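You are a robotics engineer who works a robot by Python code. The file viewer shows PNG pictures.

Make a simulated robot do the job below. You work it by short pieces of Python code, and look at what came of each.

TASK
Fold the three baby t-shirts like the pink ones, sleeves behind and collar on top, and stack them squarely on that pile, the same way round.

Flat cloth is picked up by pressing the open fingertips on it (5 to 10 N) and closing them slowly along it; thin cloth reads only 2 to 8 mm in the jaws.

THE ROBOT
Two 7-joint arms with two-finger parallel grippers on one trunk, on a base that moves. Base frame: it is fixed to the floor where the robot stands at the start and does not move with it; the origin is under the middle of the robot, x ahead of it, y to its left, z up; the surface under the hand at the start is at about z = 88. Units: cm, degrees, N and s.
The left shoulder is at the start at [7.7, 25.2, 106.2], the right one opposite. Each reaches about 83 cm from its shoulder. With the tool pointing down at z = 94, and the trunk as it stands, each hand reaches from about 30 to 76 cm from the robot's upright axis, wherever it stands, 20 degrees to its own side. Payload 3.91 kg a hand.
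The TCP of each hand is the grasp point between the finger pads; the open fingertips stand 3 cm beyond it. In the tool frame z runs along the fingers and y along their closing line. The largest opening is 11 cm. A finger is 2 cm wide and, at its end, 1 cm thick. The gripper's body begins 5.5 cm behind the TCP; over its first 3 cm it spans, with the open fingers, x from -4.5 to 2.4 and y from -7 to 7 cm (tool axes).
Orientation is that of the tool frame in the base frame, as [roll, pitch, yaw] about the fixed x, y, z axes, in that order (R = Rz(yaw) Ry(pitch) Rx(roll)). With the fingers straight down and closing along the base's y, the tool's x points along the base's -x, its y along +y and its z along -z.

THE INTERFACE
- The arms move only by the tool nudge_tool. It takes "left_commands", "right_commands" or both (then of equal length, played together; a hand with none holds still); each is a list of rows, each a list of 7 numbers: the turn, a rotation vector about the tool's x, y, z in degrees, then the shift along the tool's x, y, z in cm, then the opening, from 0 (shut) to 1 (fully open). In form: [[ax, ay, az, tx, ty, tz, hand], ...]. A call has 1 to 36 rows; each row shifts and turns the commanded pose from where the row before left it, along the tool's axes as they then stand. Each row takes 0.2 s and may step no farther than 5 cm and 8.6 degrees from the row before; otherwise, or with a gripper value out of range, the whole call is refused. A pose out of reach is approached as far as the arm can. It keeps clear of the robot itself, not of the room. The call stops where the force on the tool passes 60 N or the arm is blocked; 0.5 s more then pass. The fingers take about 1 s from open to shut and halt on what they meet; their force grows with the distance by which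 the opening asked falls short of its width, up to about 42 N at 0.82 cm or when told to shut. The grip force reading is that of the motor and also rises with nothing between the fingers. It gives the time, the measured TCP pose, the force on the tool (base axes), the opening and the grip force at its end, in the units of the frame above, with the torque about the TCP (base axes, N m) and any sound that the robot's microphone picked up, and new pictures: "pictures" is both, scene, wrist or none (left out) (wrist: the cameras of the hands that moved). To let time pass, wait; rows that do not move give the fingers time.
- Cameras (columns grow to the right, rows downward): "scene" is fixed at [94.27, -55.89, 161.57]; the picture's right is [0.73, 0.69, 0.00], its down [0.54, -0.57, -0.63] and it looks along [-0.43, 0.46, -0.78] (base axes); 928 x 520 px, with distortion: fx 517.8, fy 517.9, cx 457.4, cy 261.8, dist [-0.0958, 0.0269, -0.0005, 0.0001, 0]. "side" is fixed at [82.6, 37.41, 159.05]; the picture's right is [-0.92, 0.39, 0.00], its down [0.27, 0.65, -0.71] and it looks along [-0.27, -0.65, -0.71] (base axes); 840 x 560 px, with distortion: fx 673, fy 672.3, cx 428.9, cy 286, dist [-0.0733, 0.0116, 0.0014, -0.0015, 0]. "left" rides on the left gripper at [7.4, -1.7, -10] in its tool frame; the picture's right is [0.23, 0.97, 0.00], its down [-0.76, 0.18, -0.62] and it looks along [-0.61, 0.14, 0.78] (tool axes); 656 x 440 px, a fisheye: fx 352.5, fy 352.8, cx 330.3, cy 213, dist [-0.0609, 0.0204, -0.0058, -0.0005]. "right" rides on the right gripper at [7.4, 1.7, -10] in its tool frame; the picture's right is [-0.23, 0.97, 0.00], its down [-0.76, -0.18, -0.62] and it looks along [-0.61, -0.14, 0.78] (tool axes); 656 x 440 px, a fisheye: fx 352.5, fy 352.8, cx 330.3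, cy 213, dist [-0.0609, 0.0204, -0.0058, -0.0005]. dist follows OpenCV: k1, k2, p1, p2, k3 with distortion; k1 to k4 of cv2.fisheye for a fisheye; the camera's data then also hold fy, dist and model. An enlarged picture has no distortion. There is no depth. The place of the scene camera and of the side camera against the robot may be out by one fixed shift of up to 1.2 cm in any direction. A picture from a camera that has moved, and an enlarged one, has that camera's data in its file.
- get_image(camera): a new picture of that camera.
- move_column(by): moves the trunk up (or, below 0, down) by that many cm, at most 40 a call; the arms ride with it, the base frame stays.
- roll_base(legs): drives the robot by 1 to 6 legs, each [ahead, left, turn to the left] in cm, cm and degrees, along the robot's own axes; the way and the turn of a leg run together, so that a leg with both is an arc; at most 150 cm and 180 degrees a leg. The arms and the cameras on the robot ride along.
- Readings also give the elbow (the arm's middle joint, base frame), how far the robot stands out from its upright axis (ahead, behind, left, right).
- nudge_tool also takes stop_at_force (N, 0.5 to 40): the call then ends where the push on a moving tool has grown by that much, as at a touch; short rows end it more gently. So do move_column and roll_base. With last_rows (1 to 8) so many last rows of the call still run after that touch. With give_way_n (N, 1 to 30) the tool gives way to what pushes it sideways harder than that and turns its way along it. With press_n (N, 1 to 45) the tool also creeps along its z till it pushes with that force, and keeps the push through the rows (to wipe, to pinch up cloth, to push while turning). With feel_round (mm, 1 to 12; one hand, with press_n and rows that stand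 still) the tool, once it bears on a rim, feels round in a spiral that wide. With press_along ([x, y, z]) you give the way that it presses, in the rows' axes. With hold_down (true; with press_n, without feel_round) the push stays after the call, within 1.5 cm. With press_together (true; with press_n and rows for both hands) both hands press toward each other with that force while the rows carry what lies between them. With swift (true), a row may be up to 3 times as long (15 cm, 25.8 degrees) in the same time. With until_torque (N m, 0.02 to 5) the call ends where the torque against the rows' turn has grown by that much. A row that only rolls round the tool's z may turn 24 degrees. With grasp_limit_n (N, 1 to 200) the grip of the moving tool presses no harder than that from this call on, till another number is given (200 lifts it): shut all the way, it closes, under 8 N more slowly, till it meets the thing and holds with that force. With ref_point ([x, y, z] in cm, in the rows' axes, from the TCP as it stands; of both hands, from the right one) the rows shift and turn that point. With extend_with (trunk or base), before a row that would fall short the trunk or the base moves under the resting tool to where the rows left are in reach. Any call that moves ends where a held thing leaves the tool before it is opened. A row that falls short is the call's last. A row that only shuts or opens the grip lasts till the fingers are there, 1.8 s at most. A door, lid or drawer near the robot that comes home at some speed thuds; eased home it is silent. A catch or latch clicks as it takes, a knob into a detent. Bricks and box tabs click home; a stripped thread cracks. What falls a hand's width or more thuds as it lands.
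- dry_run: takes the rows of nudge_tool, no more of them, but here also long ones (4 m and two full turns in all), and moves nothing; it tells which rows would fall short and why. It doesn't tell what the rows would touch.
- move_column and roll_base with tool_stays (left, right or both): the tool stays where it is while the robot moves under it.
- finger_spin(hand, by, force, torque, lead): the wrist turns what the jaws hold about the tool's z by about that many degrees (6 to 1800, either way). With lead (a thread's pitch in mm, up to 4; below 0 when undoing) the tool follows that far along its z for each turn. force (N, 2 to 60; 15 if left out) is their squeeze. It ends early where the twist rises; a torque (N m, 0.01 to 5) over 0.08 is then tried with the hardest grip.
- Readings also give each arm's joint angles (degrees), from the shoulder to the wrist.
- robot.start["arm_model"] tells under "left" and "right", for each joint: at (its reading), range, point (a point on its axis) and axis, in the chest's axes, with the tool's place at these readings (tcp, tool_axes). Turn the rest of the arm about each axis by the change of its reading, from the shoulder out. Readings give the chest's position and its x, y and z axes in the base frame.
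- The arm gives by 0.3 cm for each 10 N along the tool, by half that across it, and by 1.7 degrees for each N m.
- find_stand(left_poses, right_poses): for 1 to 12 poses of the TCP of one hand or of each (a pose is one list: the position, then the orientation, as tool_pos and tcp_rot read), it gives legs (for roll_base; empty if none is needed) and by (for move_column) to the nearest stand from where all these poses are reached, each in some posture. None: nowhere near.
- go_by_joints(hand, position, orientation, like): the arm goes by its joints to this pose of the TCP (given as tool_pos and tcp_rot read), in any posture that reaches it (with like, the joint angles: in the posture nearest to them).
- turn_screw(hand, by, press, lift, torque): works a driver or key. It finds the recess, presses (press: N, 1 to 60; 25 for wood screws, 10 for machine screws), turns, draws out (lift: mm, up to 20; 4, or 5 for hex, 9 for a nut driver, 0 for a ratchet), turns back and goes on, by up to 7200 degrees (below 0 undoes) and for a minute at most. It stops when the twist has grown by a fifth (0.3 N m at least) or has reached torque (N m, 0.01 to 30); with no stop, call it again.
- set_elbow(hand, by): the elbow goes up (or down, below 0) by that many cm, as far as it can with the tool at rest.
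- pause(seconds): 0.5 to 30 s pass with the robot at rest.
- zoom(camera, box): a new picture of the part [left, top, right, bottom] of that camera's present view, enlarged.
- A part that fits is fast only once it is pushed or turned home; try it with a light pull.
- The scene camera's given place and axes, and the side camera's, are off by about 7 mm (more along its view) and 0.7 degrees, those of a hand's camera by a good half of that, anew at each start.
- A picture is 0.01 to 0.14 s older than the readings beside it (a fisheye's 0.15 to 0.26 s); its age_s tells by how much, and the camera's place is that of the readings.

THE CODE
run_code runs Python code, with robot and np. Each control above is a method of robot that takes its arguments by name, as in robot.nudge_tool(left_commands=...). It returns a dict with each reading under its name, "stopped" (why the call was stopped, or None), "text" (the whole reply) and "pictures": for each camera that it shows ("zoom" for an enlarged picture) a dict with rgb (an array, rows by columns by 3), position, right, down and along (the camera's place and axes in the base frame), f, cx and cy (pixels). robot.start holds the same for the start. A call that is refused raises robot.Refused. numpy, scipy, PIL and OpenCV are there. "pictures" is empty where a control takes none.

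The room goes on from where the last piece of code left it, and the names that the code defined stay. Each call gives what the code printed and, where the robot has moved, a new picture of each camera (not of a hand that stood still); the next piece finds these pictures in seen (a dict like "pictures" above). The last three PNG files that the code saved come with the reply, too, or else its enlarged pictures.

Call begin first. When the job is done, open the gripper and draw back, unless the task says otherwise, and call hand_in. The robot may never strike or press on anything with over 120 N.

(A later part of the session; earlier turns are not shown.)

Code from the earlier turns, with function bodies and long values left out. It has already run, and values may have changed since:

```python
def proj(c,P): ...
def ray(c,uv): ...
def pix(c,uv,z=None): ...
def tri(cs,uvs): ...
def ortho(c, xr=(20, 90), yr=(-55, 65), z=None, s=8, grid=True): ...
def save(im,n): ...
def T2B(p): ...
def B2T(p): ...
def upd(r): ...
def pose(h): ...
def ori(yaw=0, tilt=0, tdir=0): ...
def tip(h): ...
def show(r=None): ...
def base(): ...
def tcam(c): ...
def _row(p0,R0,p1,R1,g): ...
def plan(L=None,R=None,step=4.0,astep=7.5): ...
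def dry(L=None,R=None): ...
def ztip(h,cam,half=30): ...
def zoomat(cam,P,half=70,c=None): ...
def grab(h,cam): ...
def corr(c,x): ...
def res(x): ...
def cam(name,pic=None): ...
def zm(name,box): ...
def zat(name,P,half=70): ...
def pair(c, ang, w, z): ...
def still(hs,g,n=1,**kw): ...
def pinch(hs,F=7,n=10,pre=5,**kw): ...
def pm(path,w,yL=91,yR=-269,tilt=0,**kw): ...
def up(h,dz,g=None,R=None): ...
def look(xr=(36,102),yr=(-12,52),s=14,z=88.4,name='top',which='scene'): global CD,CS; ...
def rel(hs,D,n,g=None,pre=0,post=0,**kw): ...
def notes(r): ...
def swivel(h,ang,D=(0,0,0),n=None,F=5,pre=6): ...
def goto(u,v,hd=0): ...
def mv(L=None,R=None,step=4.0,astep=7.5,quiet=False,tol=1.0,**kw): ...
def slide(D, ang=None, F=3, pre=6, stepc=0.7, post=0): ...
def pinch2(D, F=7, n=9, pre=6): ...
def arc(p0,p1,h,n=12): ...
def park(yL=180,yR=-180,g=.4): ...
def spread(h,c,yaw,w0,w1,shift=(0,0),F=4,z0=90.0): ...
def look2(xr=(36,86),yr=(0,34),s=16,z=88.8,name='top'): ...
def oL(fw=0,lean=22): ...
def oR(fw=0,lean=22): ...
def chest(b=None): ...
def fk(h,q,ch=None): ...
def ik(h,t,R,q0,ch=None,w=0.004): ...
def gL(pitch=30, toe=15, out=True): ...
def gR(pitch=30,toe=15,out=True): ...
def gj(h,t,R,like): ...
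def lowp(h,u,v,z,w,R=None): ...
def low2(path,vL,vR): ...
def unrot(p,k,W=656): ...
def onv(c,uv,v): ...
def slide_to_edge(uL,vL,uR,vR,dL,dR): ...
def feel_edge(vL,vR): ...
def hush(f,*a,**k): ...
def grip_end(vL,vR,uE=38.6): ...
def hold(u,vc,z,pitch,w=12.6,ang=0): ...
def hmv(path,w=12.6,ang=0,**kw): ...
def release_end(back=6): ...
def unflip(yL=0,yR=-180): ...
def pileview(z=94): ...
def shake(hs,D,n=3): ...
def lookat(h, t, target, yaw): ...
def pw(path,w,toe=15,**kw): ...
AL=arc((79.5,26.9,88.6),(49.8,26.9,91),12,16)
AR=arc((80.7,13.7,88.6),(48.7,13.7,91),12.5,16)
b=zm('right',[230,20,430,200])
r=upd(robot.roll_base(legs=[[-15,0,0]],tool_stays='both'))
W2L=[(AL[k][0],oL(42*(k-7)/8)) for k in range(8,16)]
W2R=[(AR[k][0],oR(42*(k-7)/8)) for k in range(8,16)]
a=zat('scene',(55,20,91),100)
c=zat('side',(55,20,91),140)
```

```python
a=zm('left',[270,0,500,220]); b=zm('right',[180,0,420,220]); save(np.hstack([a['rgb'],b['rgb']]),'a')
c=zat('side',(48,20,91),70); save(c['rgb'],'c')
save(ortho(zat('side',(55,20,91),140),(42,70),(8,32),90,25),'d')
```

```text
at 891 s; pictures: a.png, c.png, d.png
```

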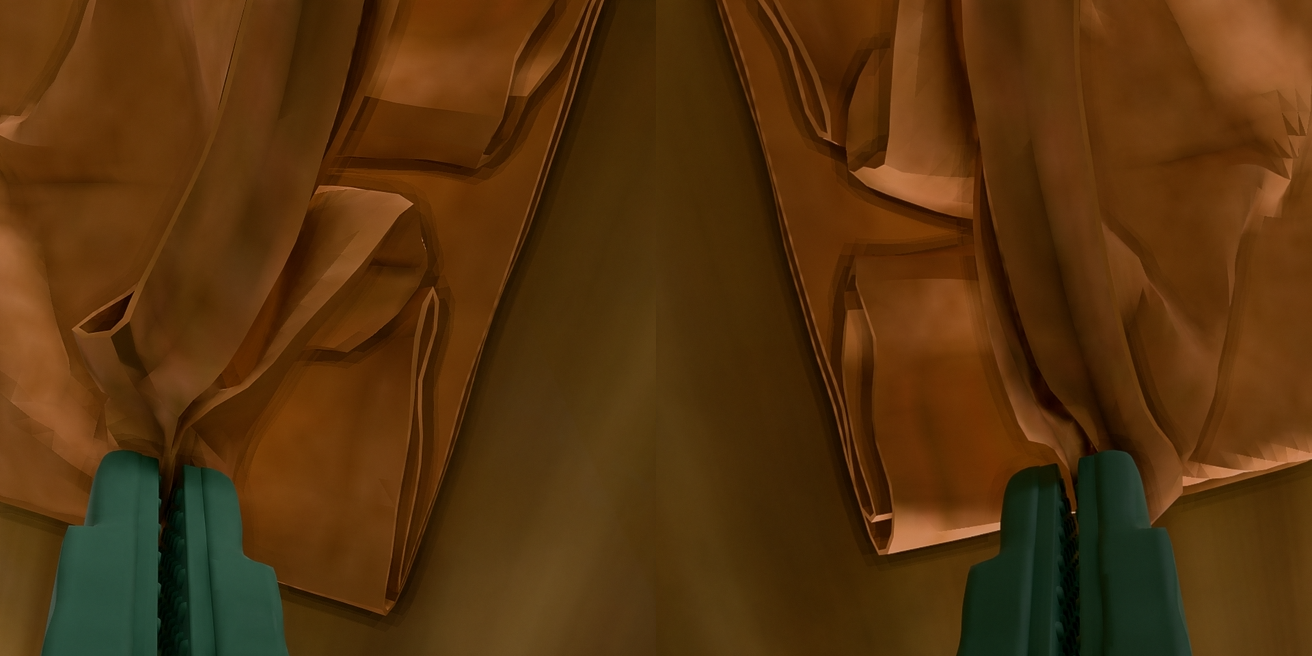

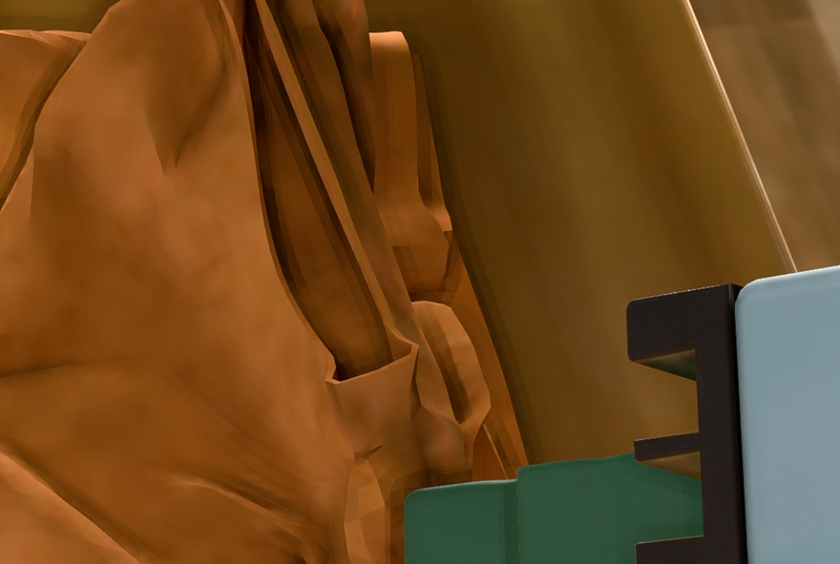

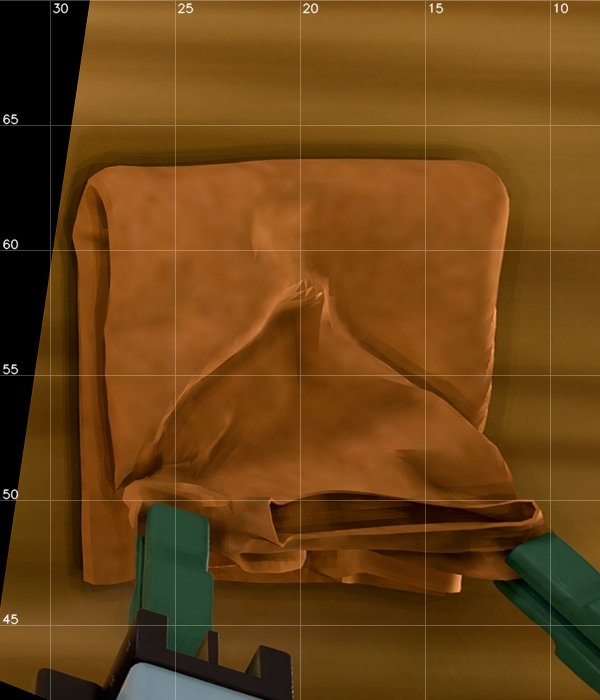

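```python
mv([((53,27.2,98),oL(37)),((59,27.2,102),oL(37)),((63,27.2,103),oL(37))],[((52,13.3,98),oR(37)),((58.5,13.3,102.3),oR(37)),((63,13.3,103.5),oR(37))],step=1.5)
c=zat('side',(58,20,95),130); save(c['rgb'],'c')
a=zat('scene',(60,20,95),90); save(a['rgb'],'a')
```

```text
L tip [ 63.03  27.24 102.87] z [ 0.56 -0.37 -0.74] y [-0.8 -0.  -0.6] F [-0.4 -0.2 -1.3] w 0.27 gf 42.5 q [113, 35, -104, 102, -117, 46, -15] elb [ 36.  62. 125.]
R tip [ 63.03  13.64 103.59] z [ 0.56  0.37 -0.74] y [0.8 0.  0.6] F [ 0.5  1.  -0.8] w 0.23 gf 42.2 q [108, 35, -96, 103, -119, 51, -19] elb [ 36. -22. 123.]
at 896 s; pictures: scene, right, left, side, c.png, a.png
```

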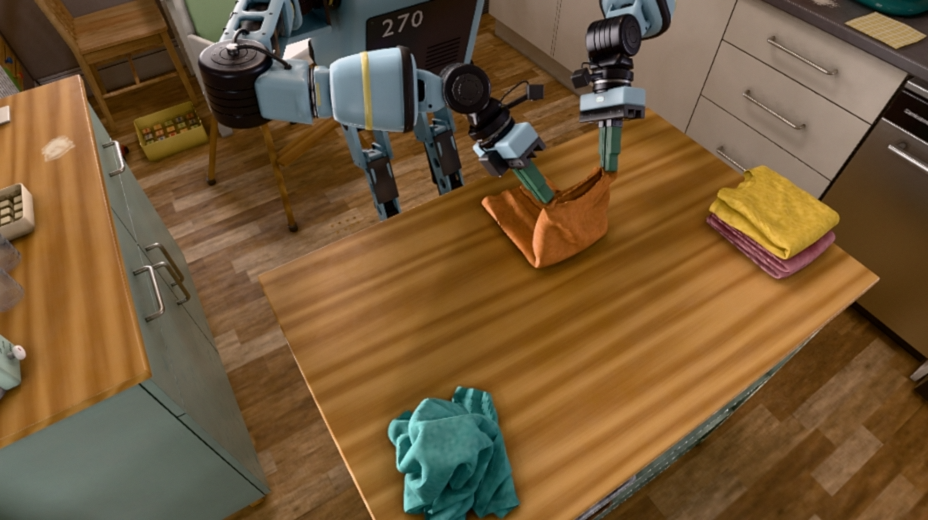

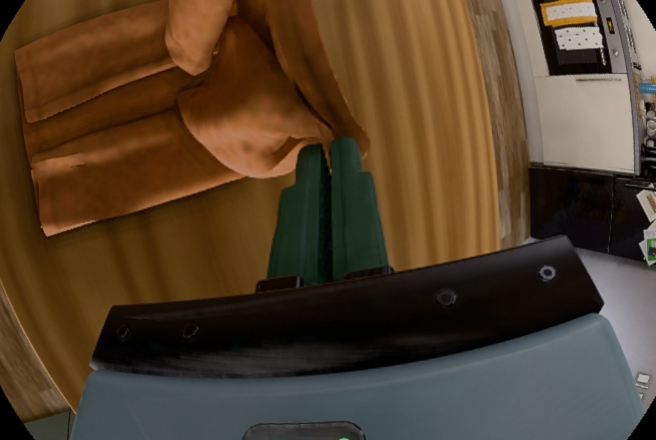

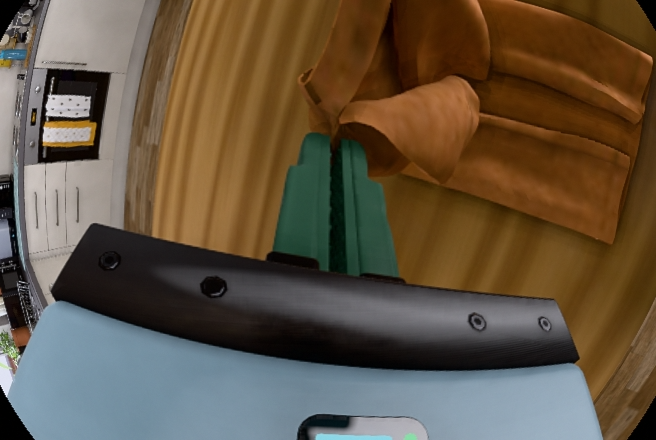

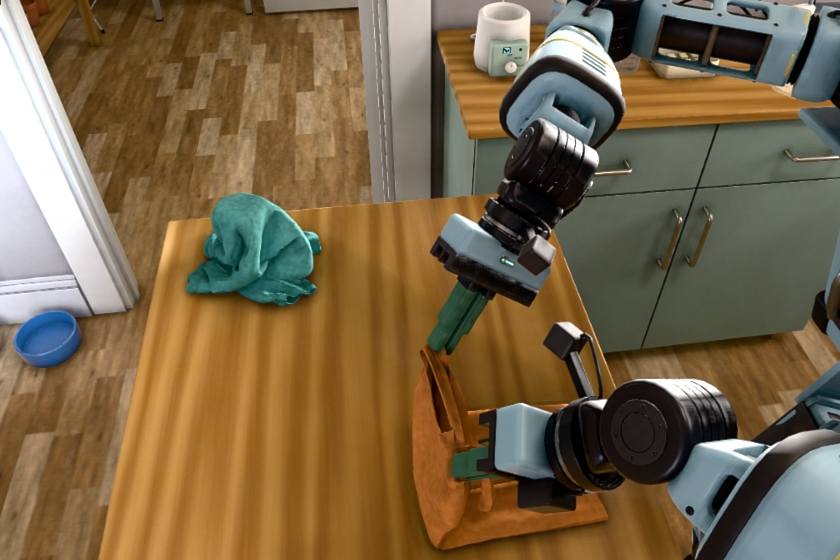

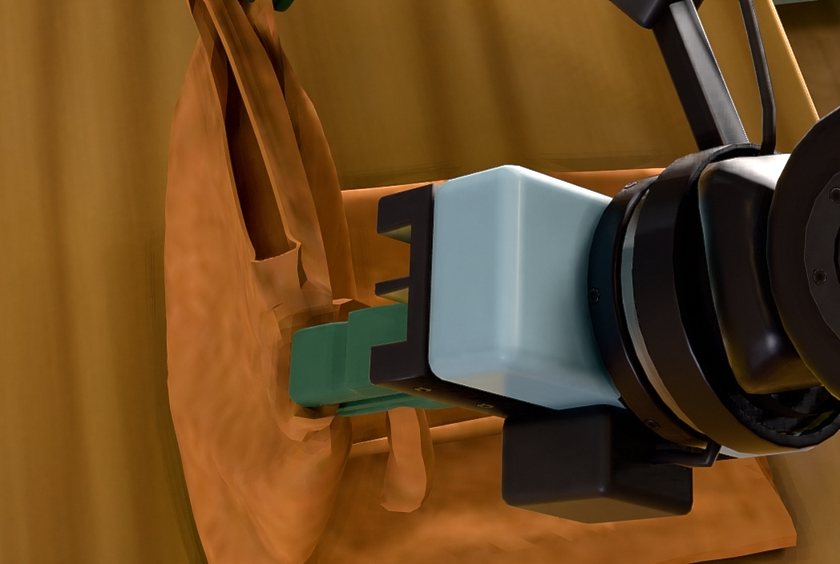

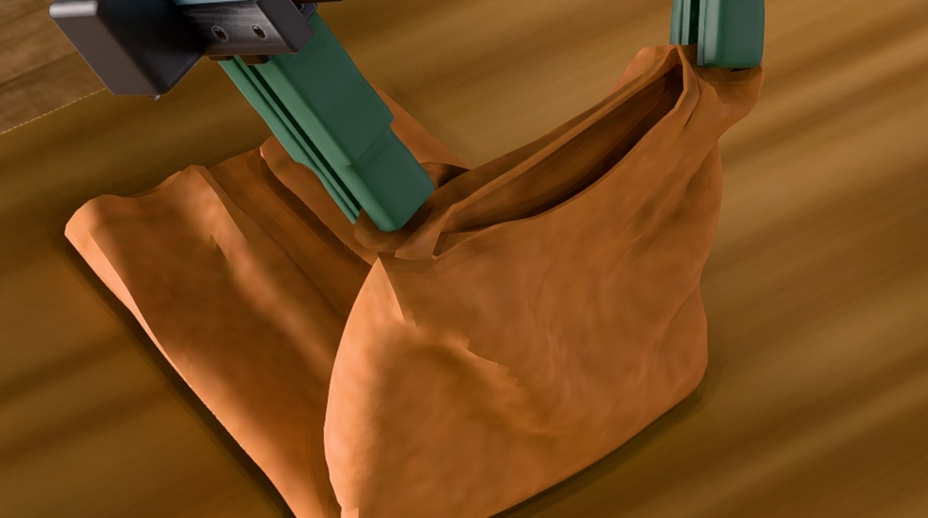

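```python
mv([((65,27.1,103),oL(10))],[((65,13.4,103.5),oR(10))],step=1.5,quiet=True)
r=upd(robot.roll_base(legs=[[15,0,0]],tool_stays='both')); notes(r); base()
mv([((70,27,102.5),oL(0)),((76,27,98.5),oL(0)),((80,27,93),oL(0))],[((70.5,13.5,103),oR(0)),((77,13.5,99),oR(0)),((81.3,13.5,93),oR(0))],step=1.5)
c=zat('side',(70,20,90),130); save(c['rgb'],'c')
```

```text
base(T) [19.1 20.2] head 0.1 chest [ 20.3  20.2 122.7] [0.9311, -0.2373, -0.2771] trunk [-47.6, 3.9] out [50.6, 28.0, 50.0, 50.3]
L tip [79.94 27.02 93.15] z [ 0.   -0.38 -0.93] y [-1. -0. -0.] F [-0.1 -0.5 -0.8] w 0.31 gf 41.7 q [101, 17, -98, 56, -70, 66, -56] elb [ 55.  52. 119.]
R tip [81.26 13.61 93.06] z [ 0.    0.37 -0.93] y [ 1. -0.  0.] F [-0.6  0.3  0.4] w 0.23 gf 41.8 q [98, 15, -91, 51, -75, 70, -58] elb [ 55. -10. 118.]
at 906 s; pictures: scene, right, left, side, c.png
```

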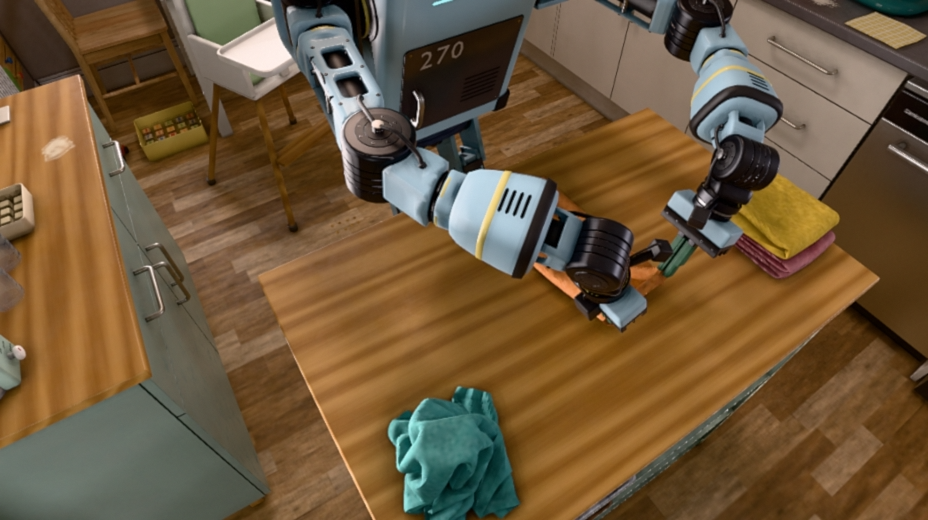

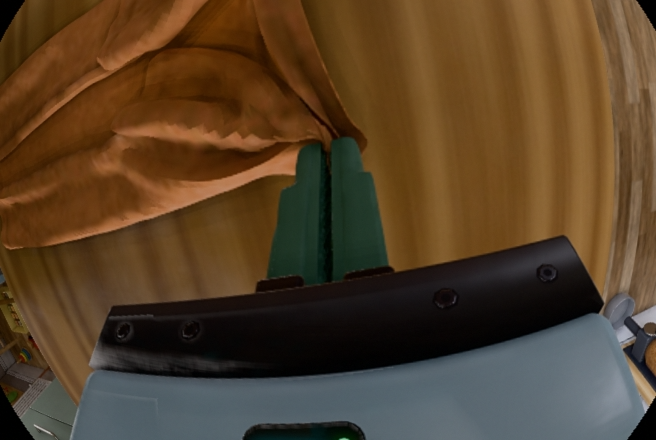

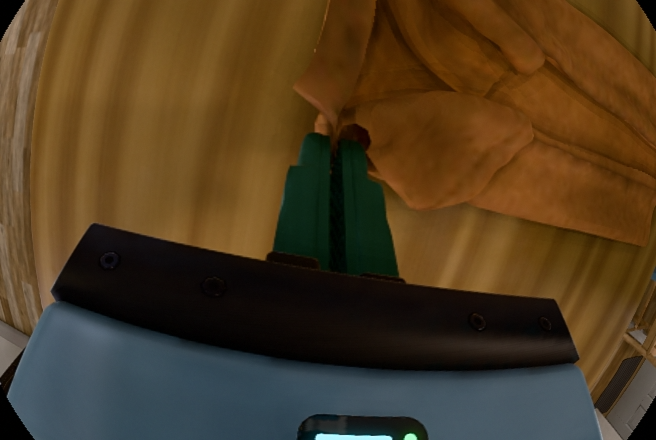

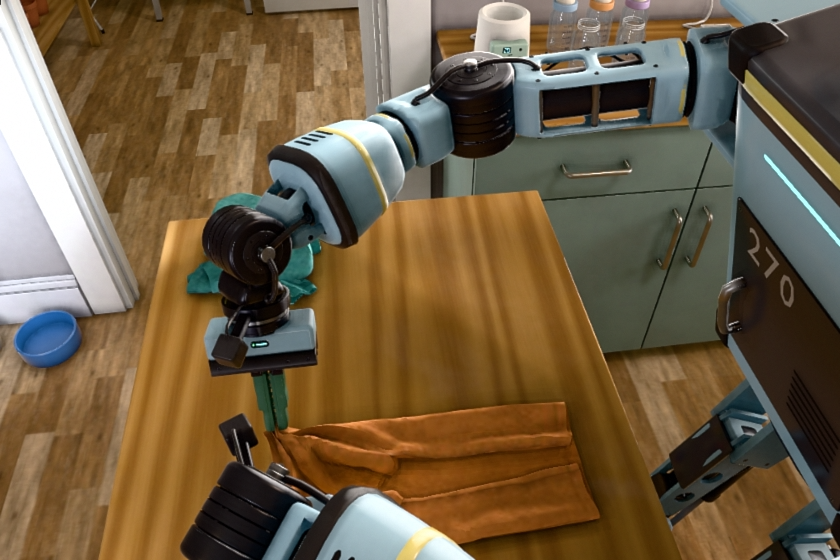

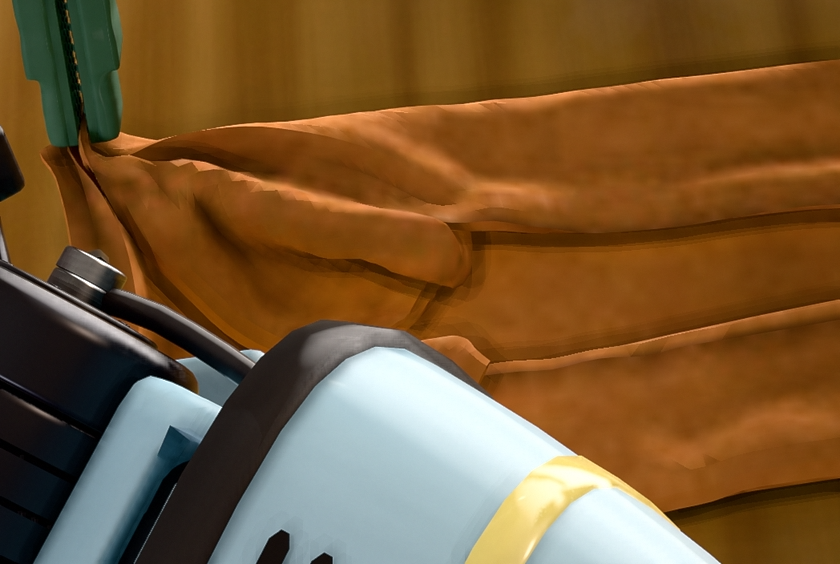

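```python
mv([((80.6,27.2,89.4),)],[((81.8,13.3,89.4),)],step=1,quiet=True)
hush(rel,'LR',(1.0,0,0),5,g=0.22)
hush(rel,'LR',(0.8,0,0.5),2)
hush(rel,'LR',(0,0,8),4)
park(180,-180)
im=look((42,92),(0,42),20,89)
c=zat('side',(73,20,90),110); save(c['rgb'],'c')
a=zat('scene',(74,21,90),75); save(a['rgb'],'a')
```

```text
at 916 s; pictures: scene, right, left, side, top.png, c.png, a.png
```

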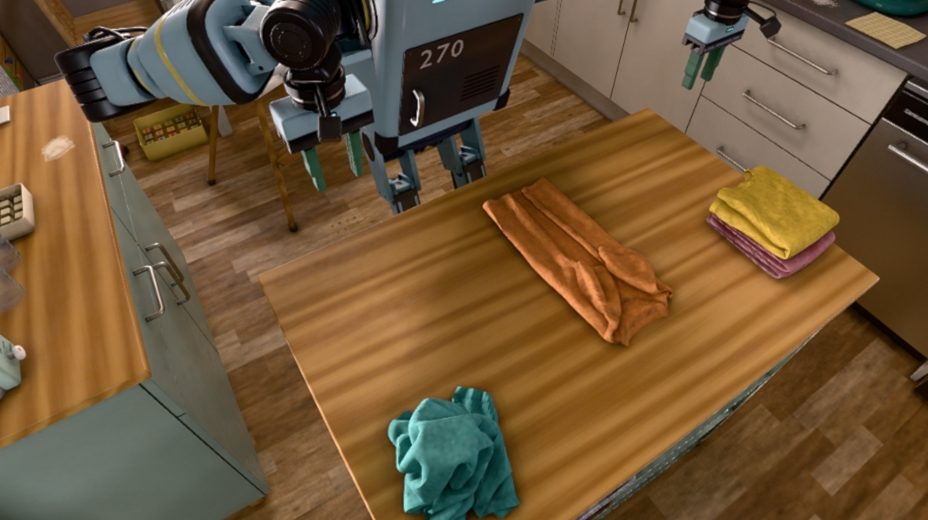

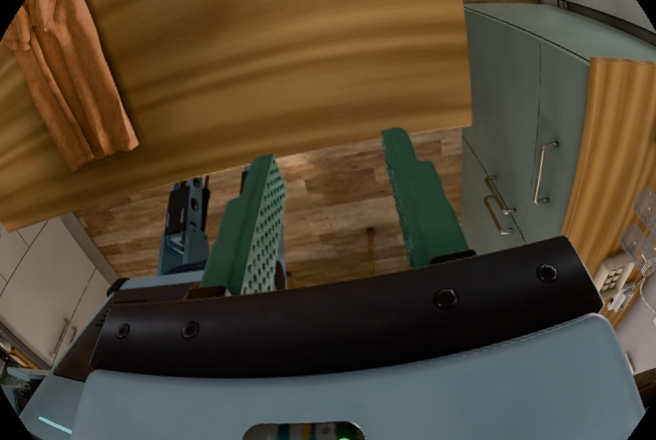

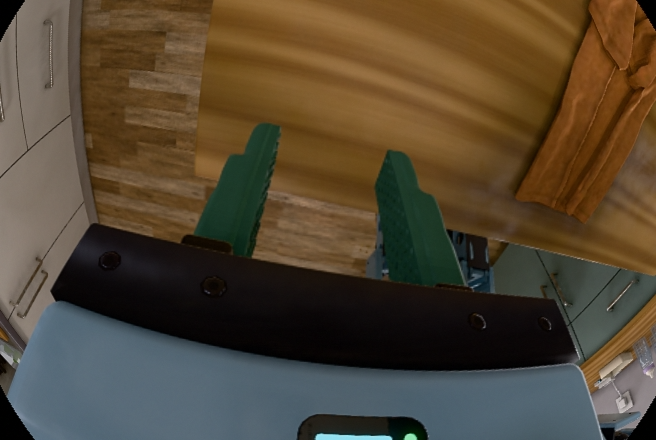

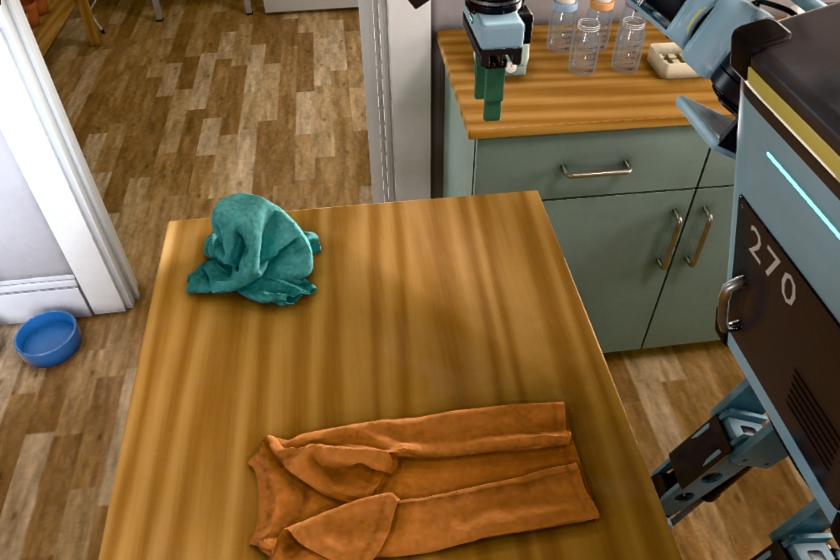

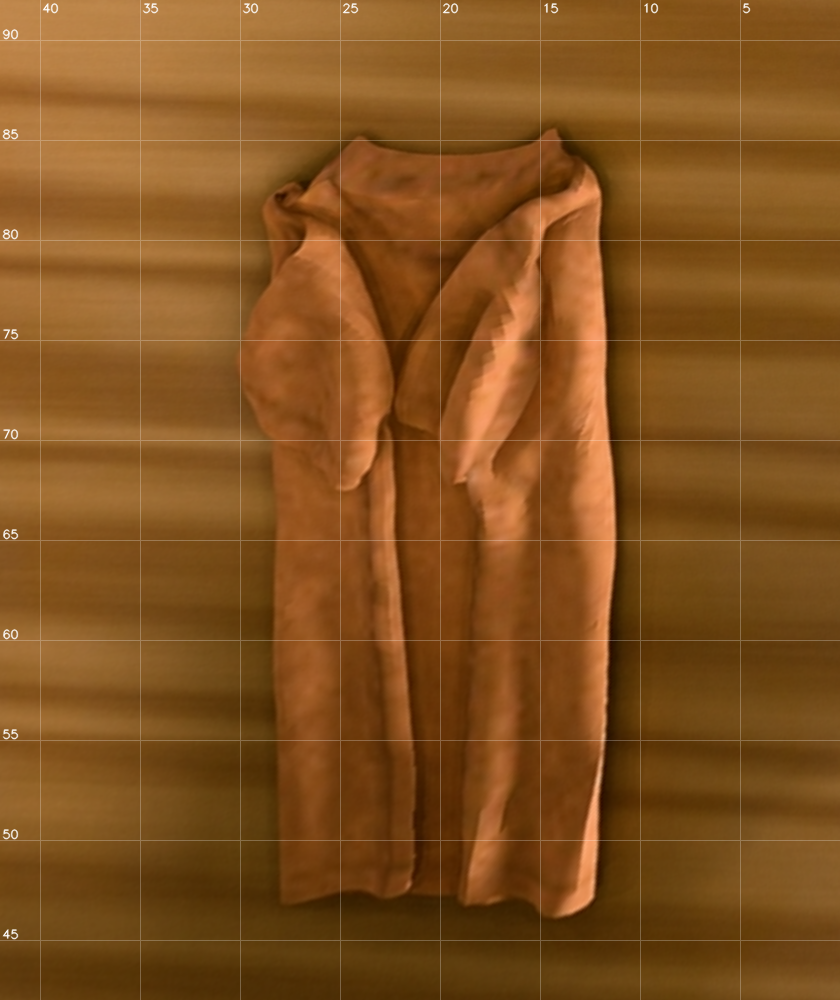

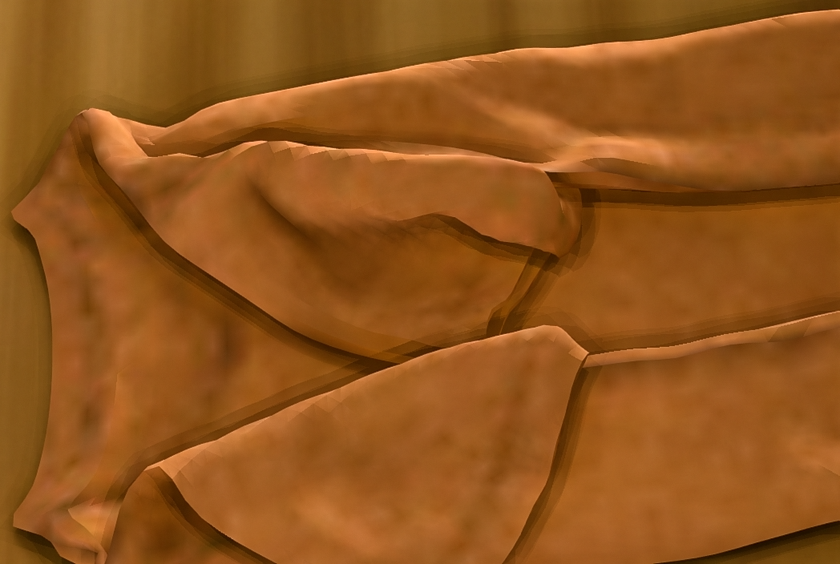

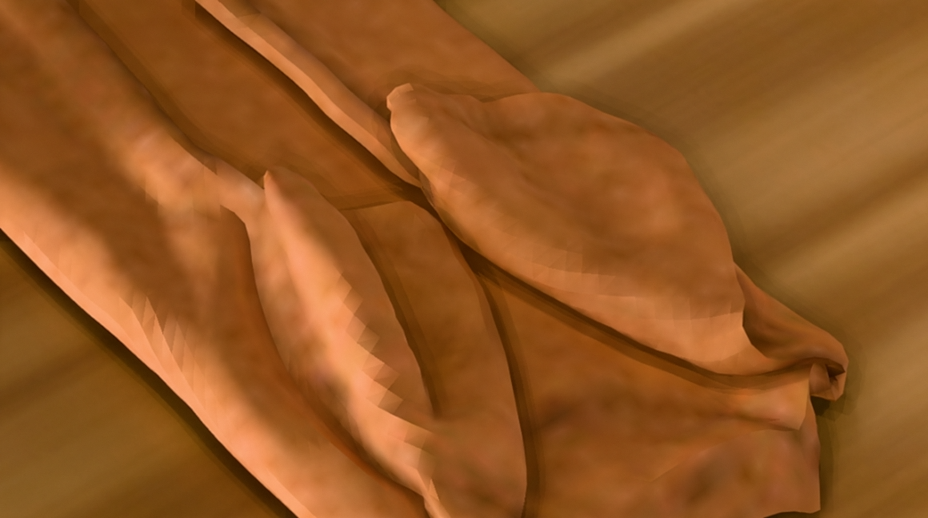

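```python
mv(L=[((70,34,102),ori(110),0.22),((74,27.2,96),ori(90),0.22),((74,27.2,90.3),)],quiet=True)
pinch2({'L':(0,0)},F=4)
mv(L=[((74,28,92),),((74.5,31,95),)],step=1.2)
a=zat('scene',(74,26,91),80); save(a['rgb'],'a')
```

```text
L tip [73.94 27.   88.64] z [ 0.   -0.01 -1.  ] y [-1. -0. -0.] F [0.1 0.4 3.5] w 0.26 gf 41.9 q [104, 12, -109, 70, -85, 71, -34] elb [ 55.  50. 120.]
R tip [ 52.25 -15.72 113.92] z [-0.01  0.01 -1.  ] y [ 0.   -1.   -0.01] F [ 0.1  0.1 -0.1] w 4.44 gf 0.0 q [135, 77, -94, 126, -70, 105, 51] elb [ 32. -37. 127.]
L tip [74.55 31.02 94.97] z [ 0.   -0.01 -1.  ] y [-1. -0. -0.] F [ 0.5 -0.3  0.6] w 0.26 gf 42.1 q [110, 19, -106, 75, -82, 76, -36] elb [ 54.  54. 124.]
R tip [ 52.26 -15.72 113.93] z [-0.01  0.01 -1.  ] y [ 0.   -1.   -0.01] F [ 0.1 -1.1 -0.5] w 4.44 gf 0.1 q [135, 77, -94, 126, -70, 105, 51] elb [ 32. -37. 127.]
at 927 s; pictures: scene, left, side, a.png
```

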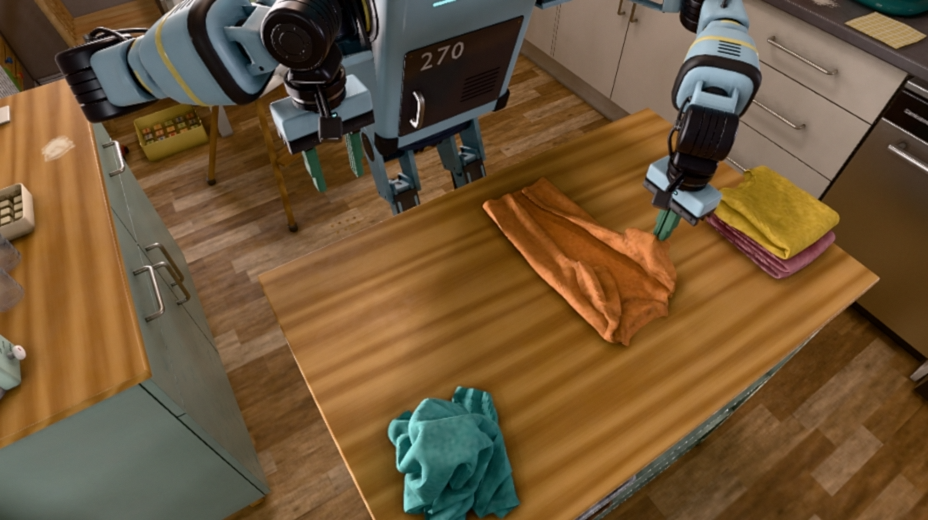

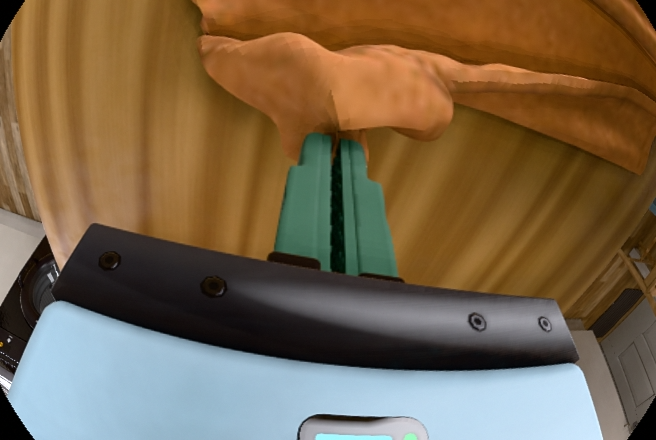

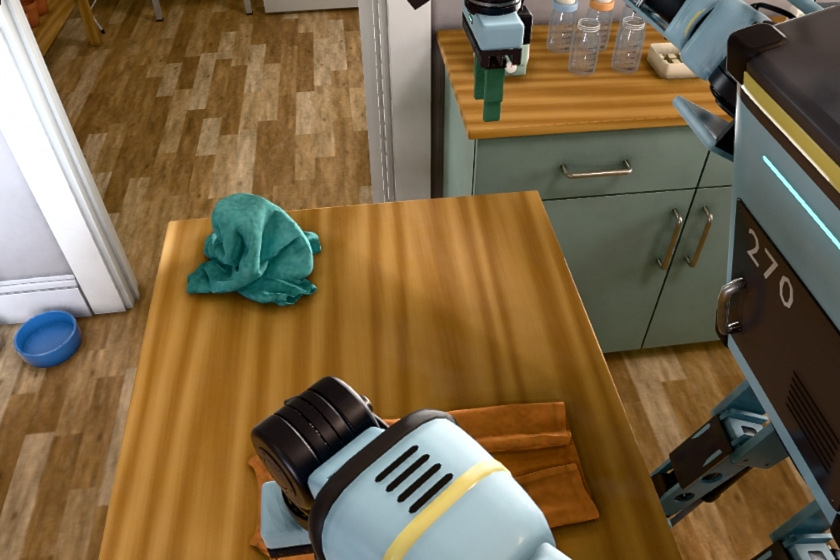

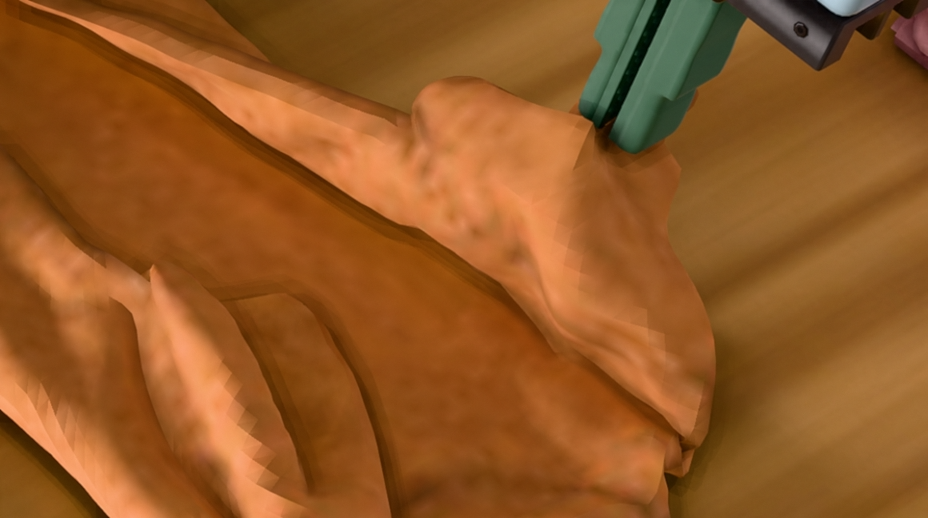

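```python
mv(L=[((75,35,94.5),),((75.6,38.3,92),),((75.8,39.6,89.3),)],step=1.2,quiet=True)
hush(rel,'L',(0,0.3,0),4,g=0.22); hush(rel,'L',(0,0,9),4)
mv(L=[((62,46,106),ori(150),0.35)],quiet=True)
im=look((42,92),(4,46),20,89)
c=zat('side',(73,20,90),110); save(c['rgb'],'c')
```

```text
at 935 s; pictures: scene, left, side, top.png, c.png
```

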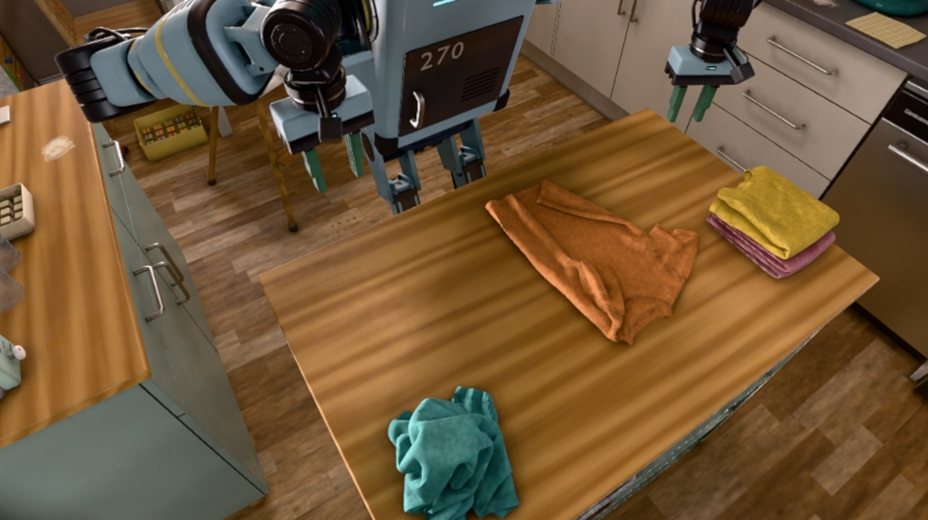

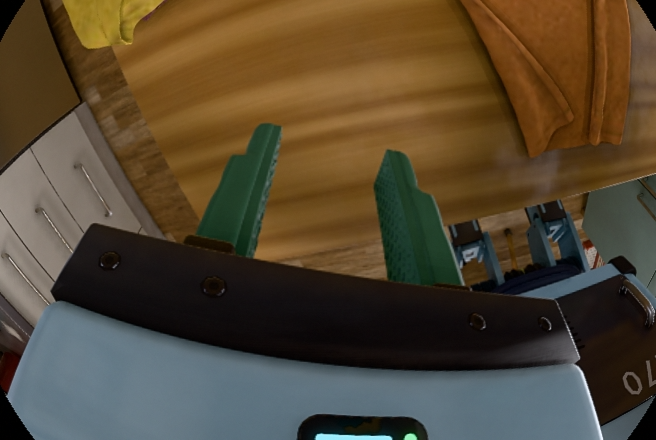

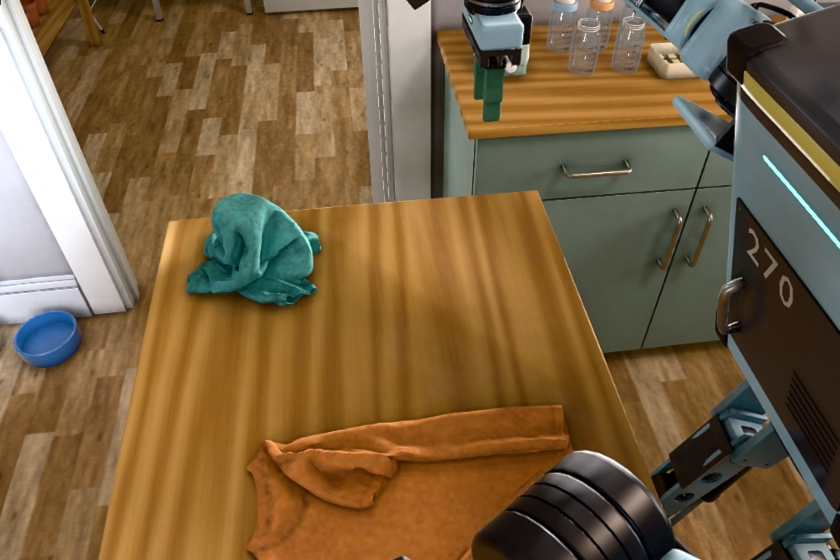

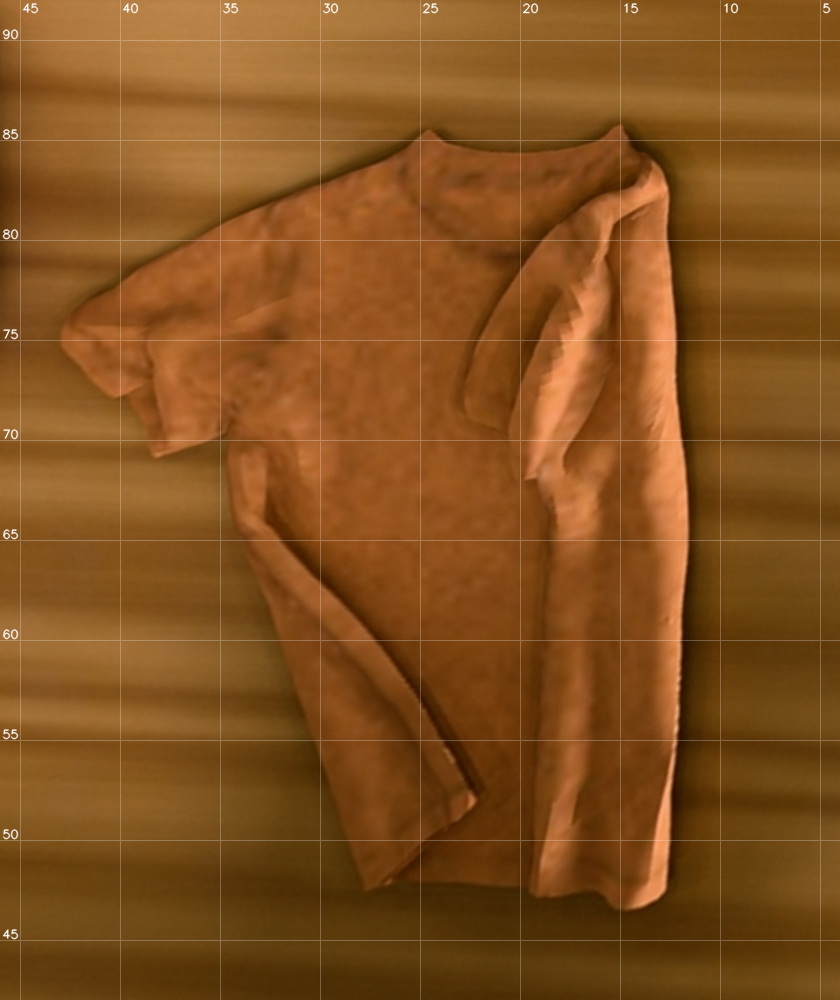

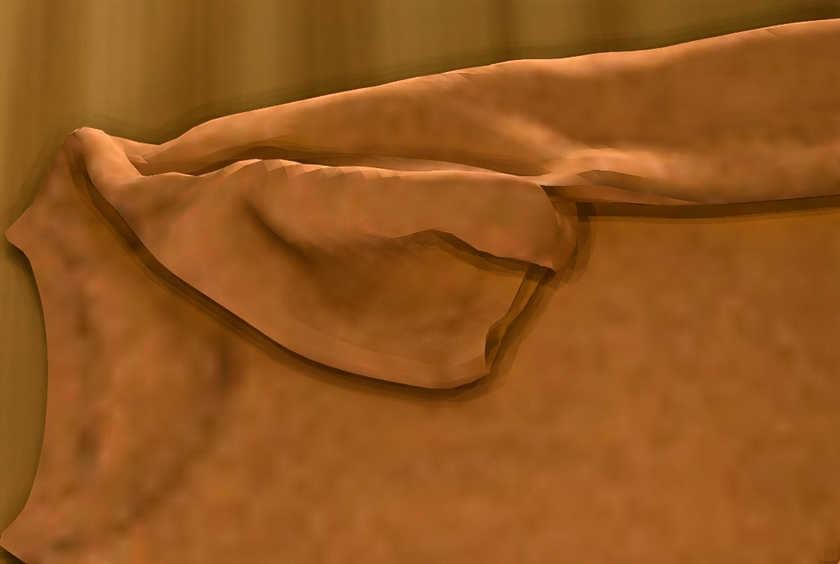

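```python
mv(R=[((66,8,104),ori(-120),0.2),((72.6,21.6,96),ori(-90),0.2),((72.6,21.6,90.0),)],quiet=True)
pinch2({'R':(0,0)},F=3.5)
mv(R=[((73,21.4,91.5),),((74.8,21,95.5),)],step=1.0)
c=zat('side',(73,20,91),110); save(c['rgb'],'c')
```

```text
L tip [ 62.13  46.07 105.99] z [ 0.  0. -1.] y [-0.5  -0.87 -0.  ] F [-0.2  0.4  0.7] w 3.88 gf 0.1 q [128, 53, -108, 113, -78, 85, 28] elb [ 43.  70. 130.]
R tip [72.62 21.67 88.55] z [-0. -0. -1.] y [ 1.    0.01 -0.  ] F [-0.8  0.4  3.8] w 0.17 gf 34.6 q [99, 1, -101, 60, -91, 77, -30] elb [ 55.  -3. 117.]
L tip [ 62.15  46.07 105.98] z [ 0.  0. -1.] y [-0.5  -0.87 -0.  ] F [-0.1 -0.2  0.1] w 3.88 gf 0.0 q [128, 53, -108, 113, -78, 85, 28] elb [ 43.  71. 130.]
R tip [74.81 21.08 95.25] z [-0.01 -0.   -1.  ] y [ 1.    0.   -0.01] F [ 0.  -0.4 -0.8] w 0.17 gf 34.7 q [104, 1, -98, 58, -87, 83, -34] elb [ 56.  -3. 121.]
at 944 s; pictures: scene, right, side, c.png
```

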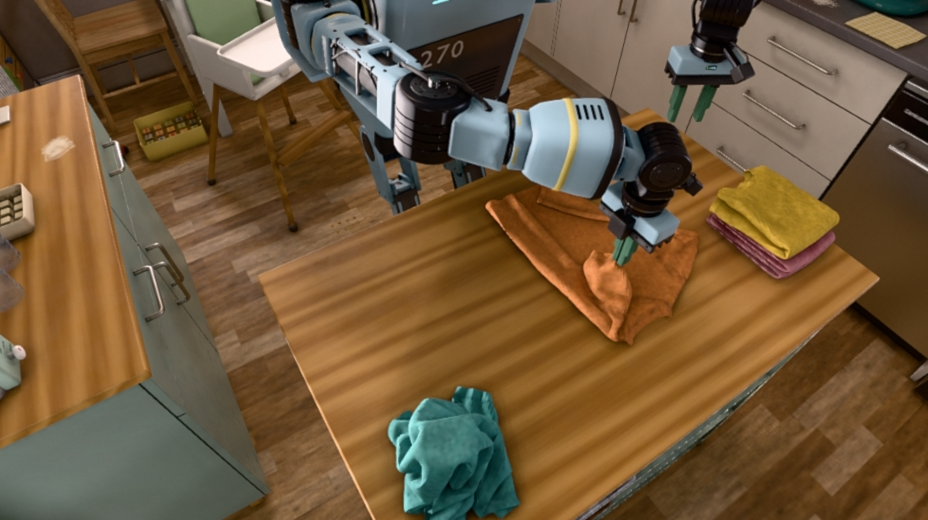

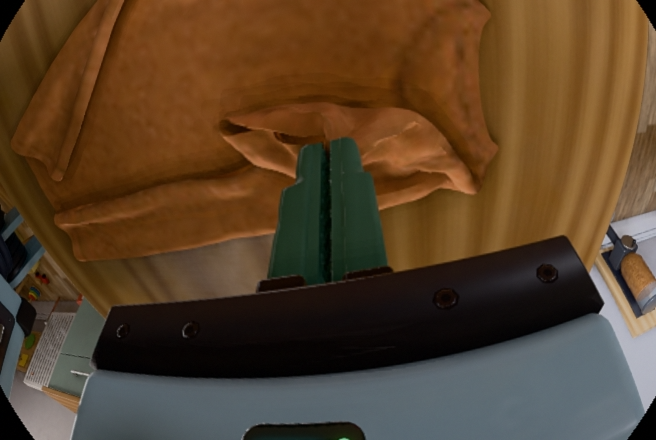

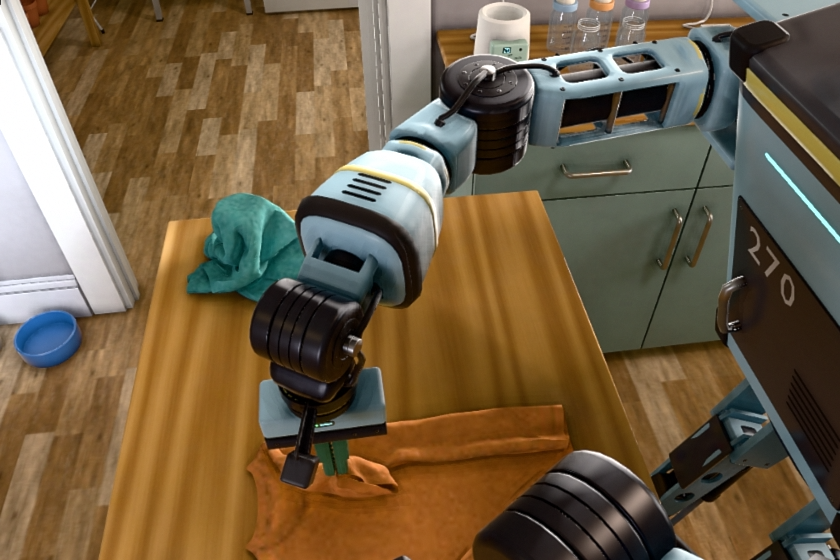

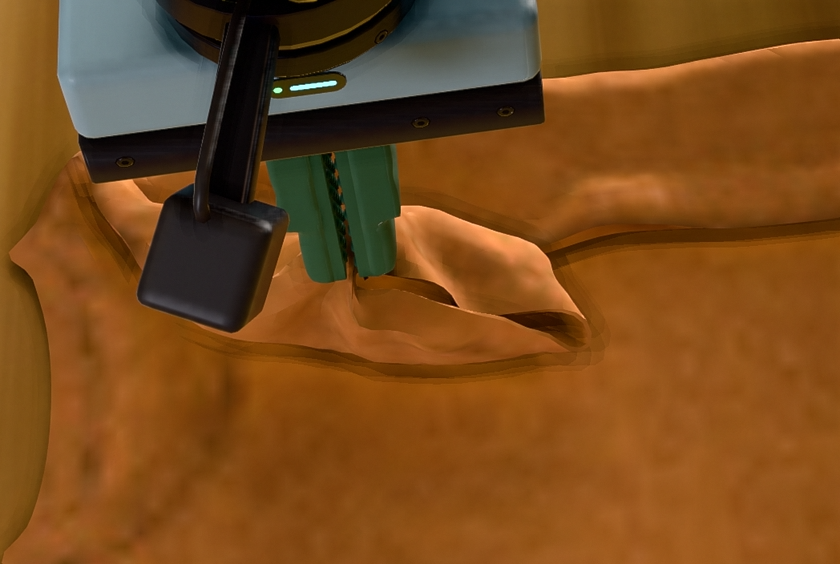

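```python
mv(R=[((75.6,23.2,94),),((75.9,24.8,91.5),),((75.9,25.3,89.4),)],step=1.0,quiet=True)
hush(rel,'R',(0,0.3,0),4,g=0.22); hush(rel,'R',(0,0,9),4)
park(180,-180)
im=look((42,92),(4,46),20,89)
c=zat('side',(73,20,90),110); save(c['rgb'],'c')
```

```text
at 954 s; pictures: scene, right, left, side, top.png, c.png
```

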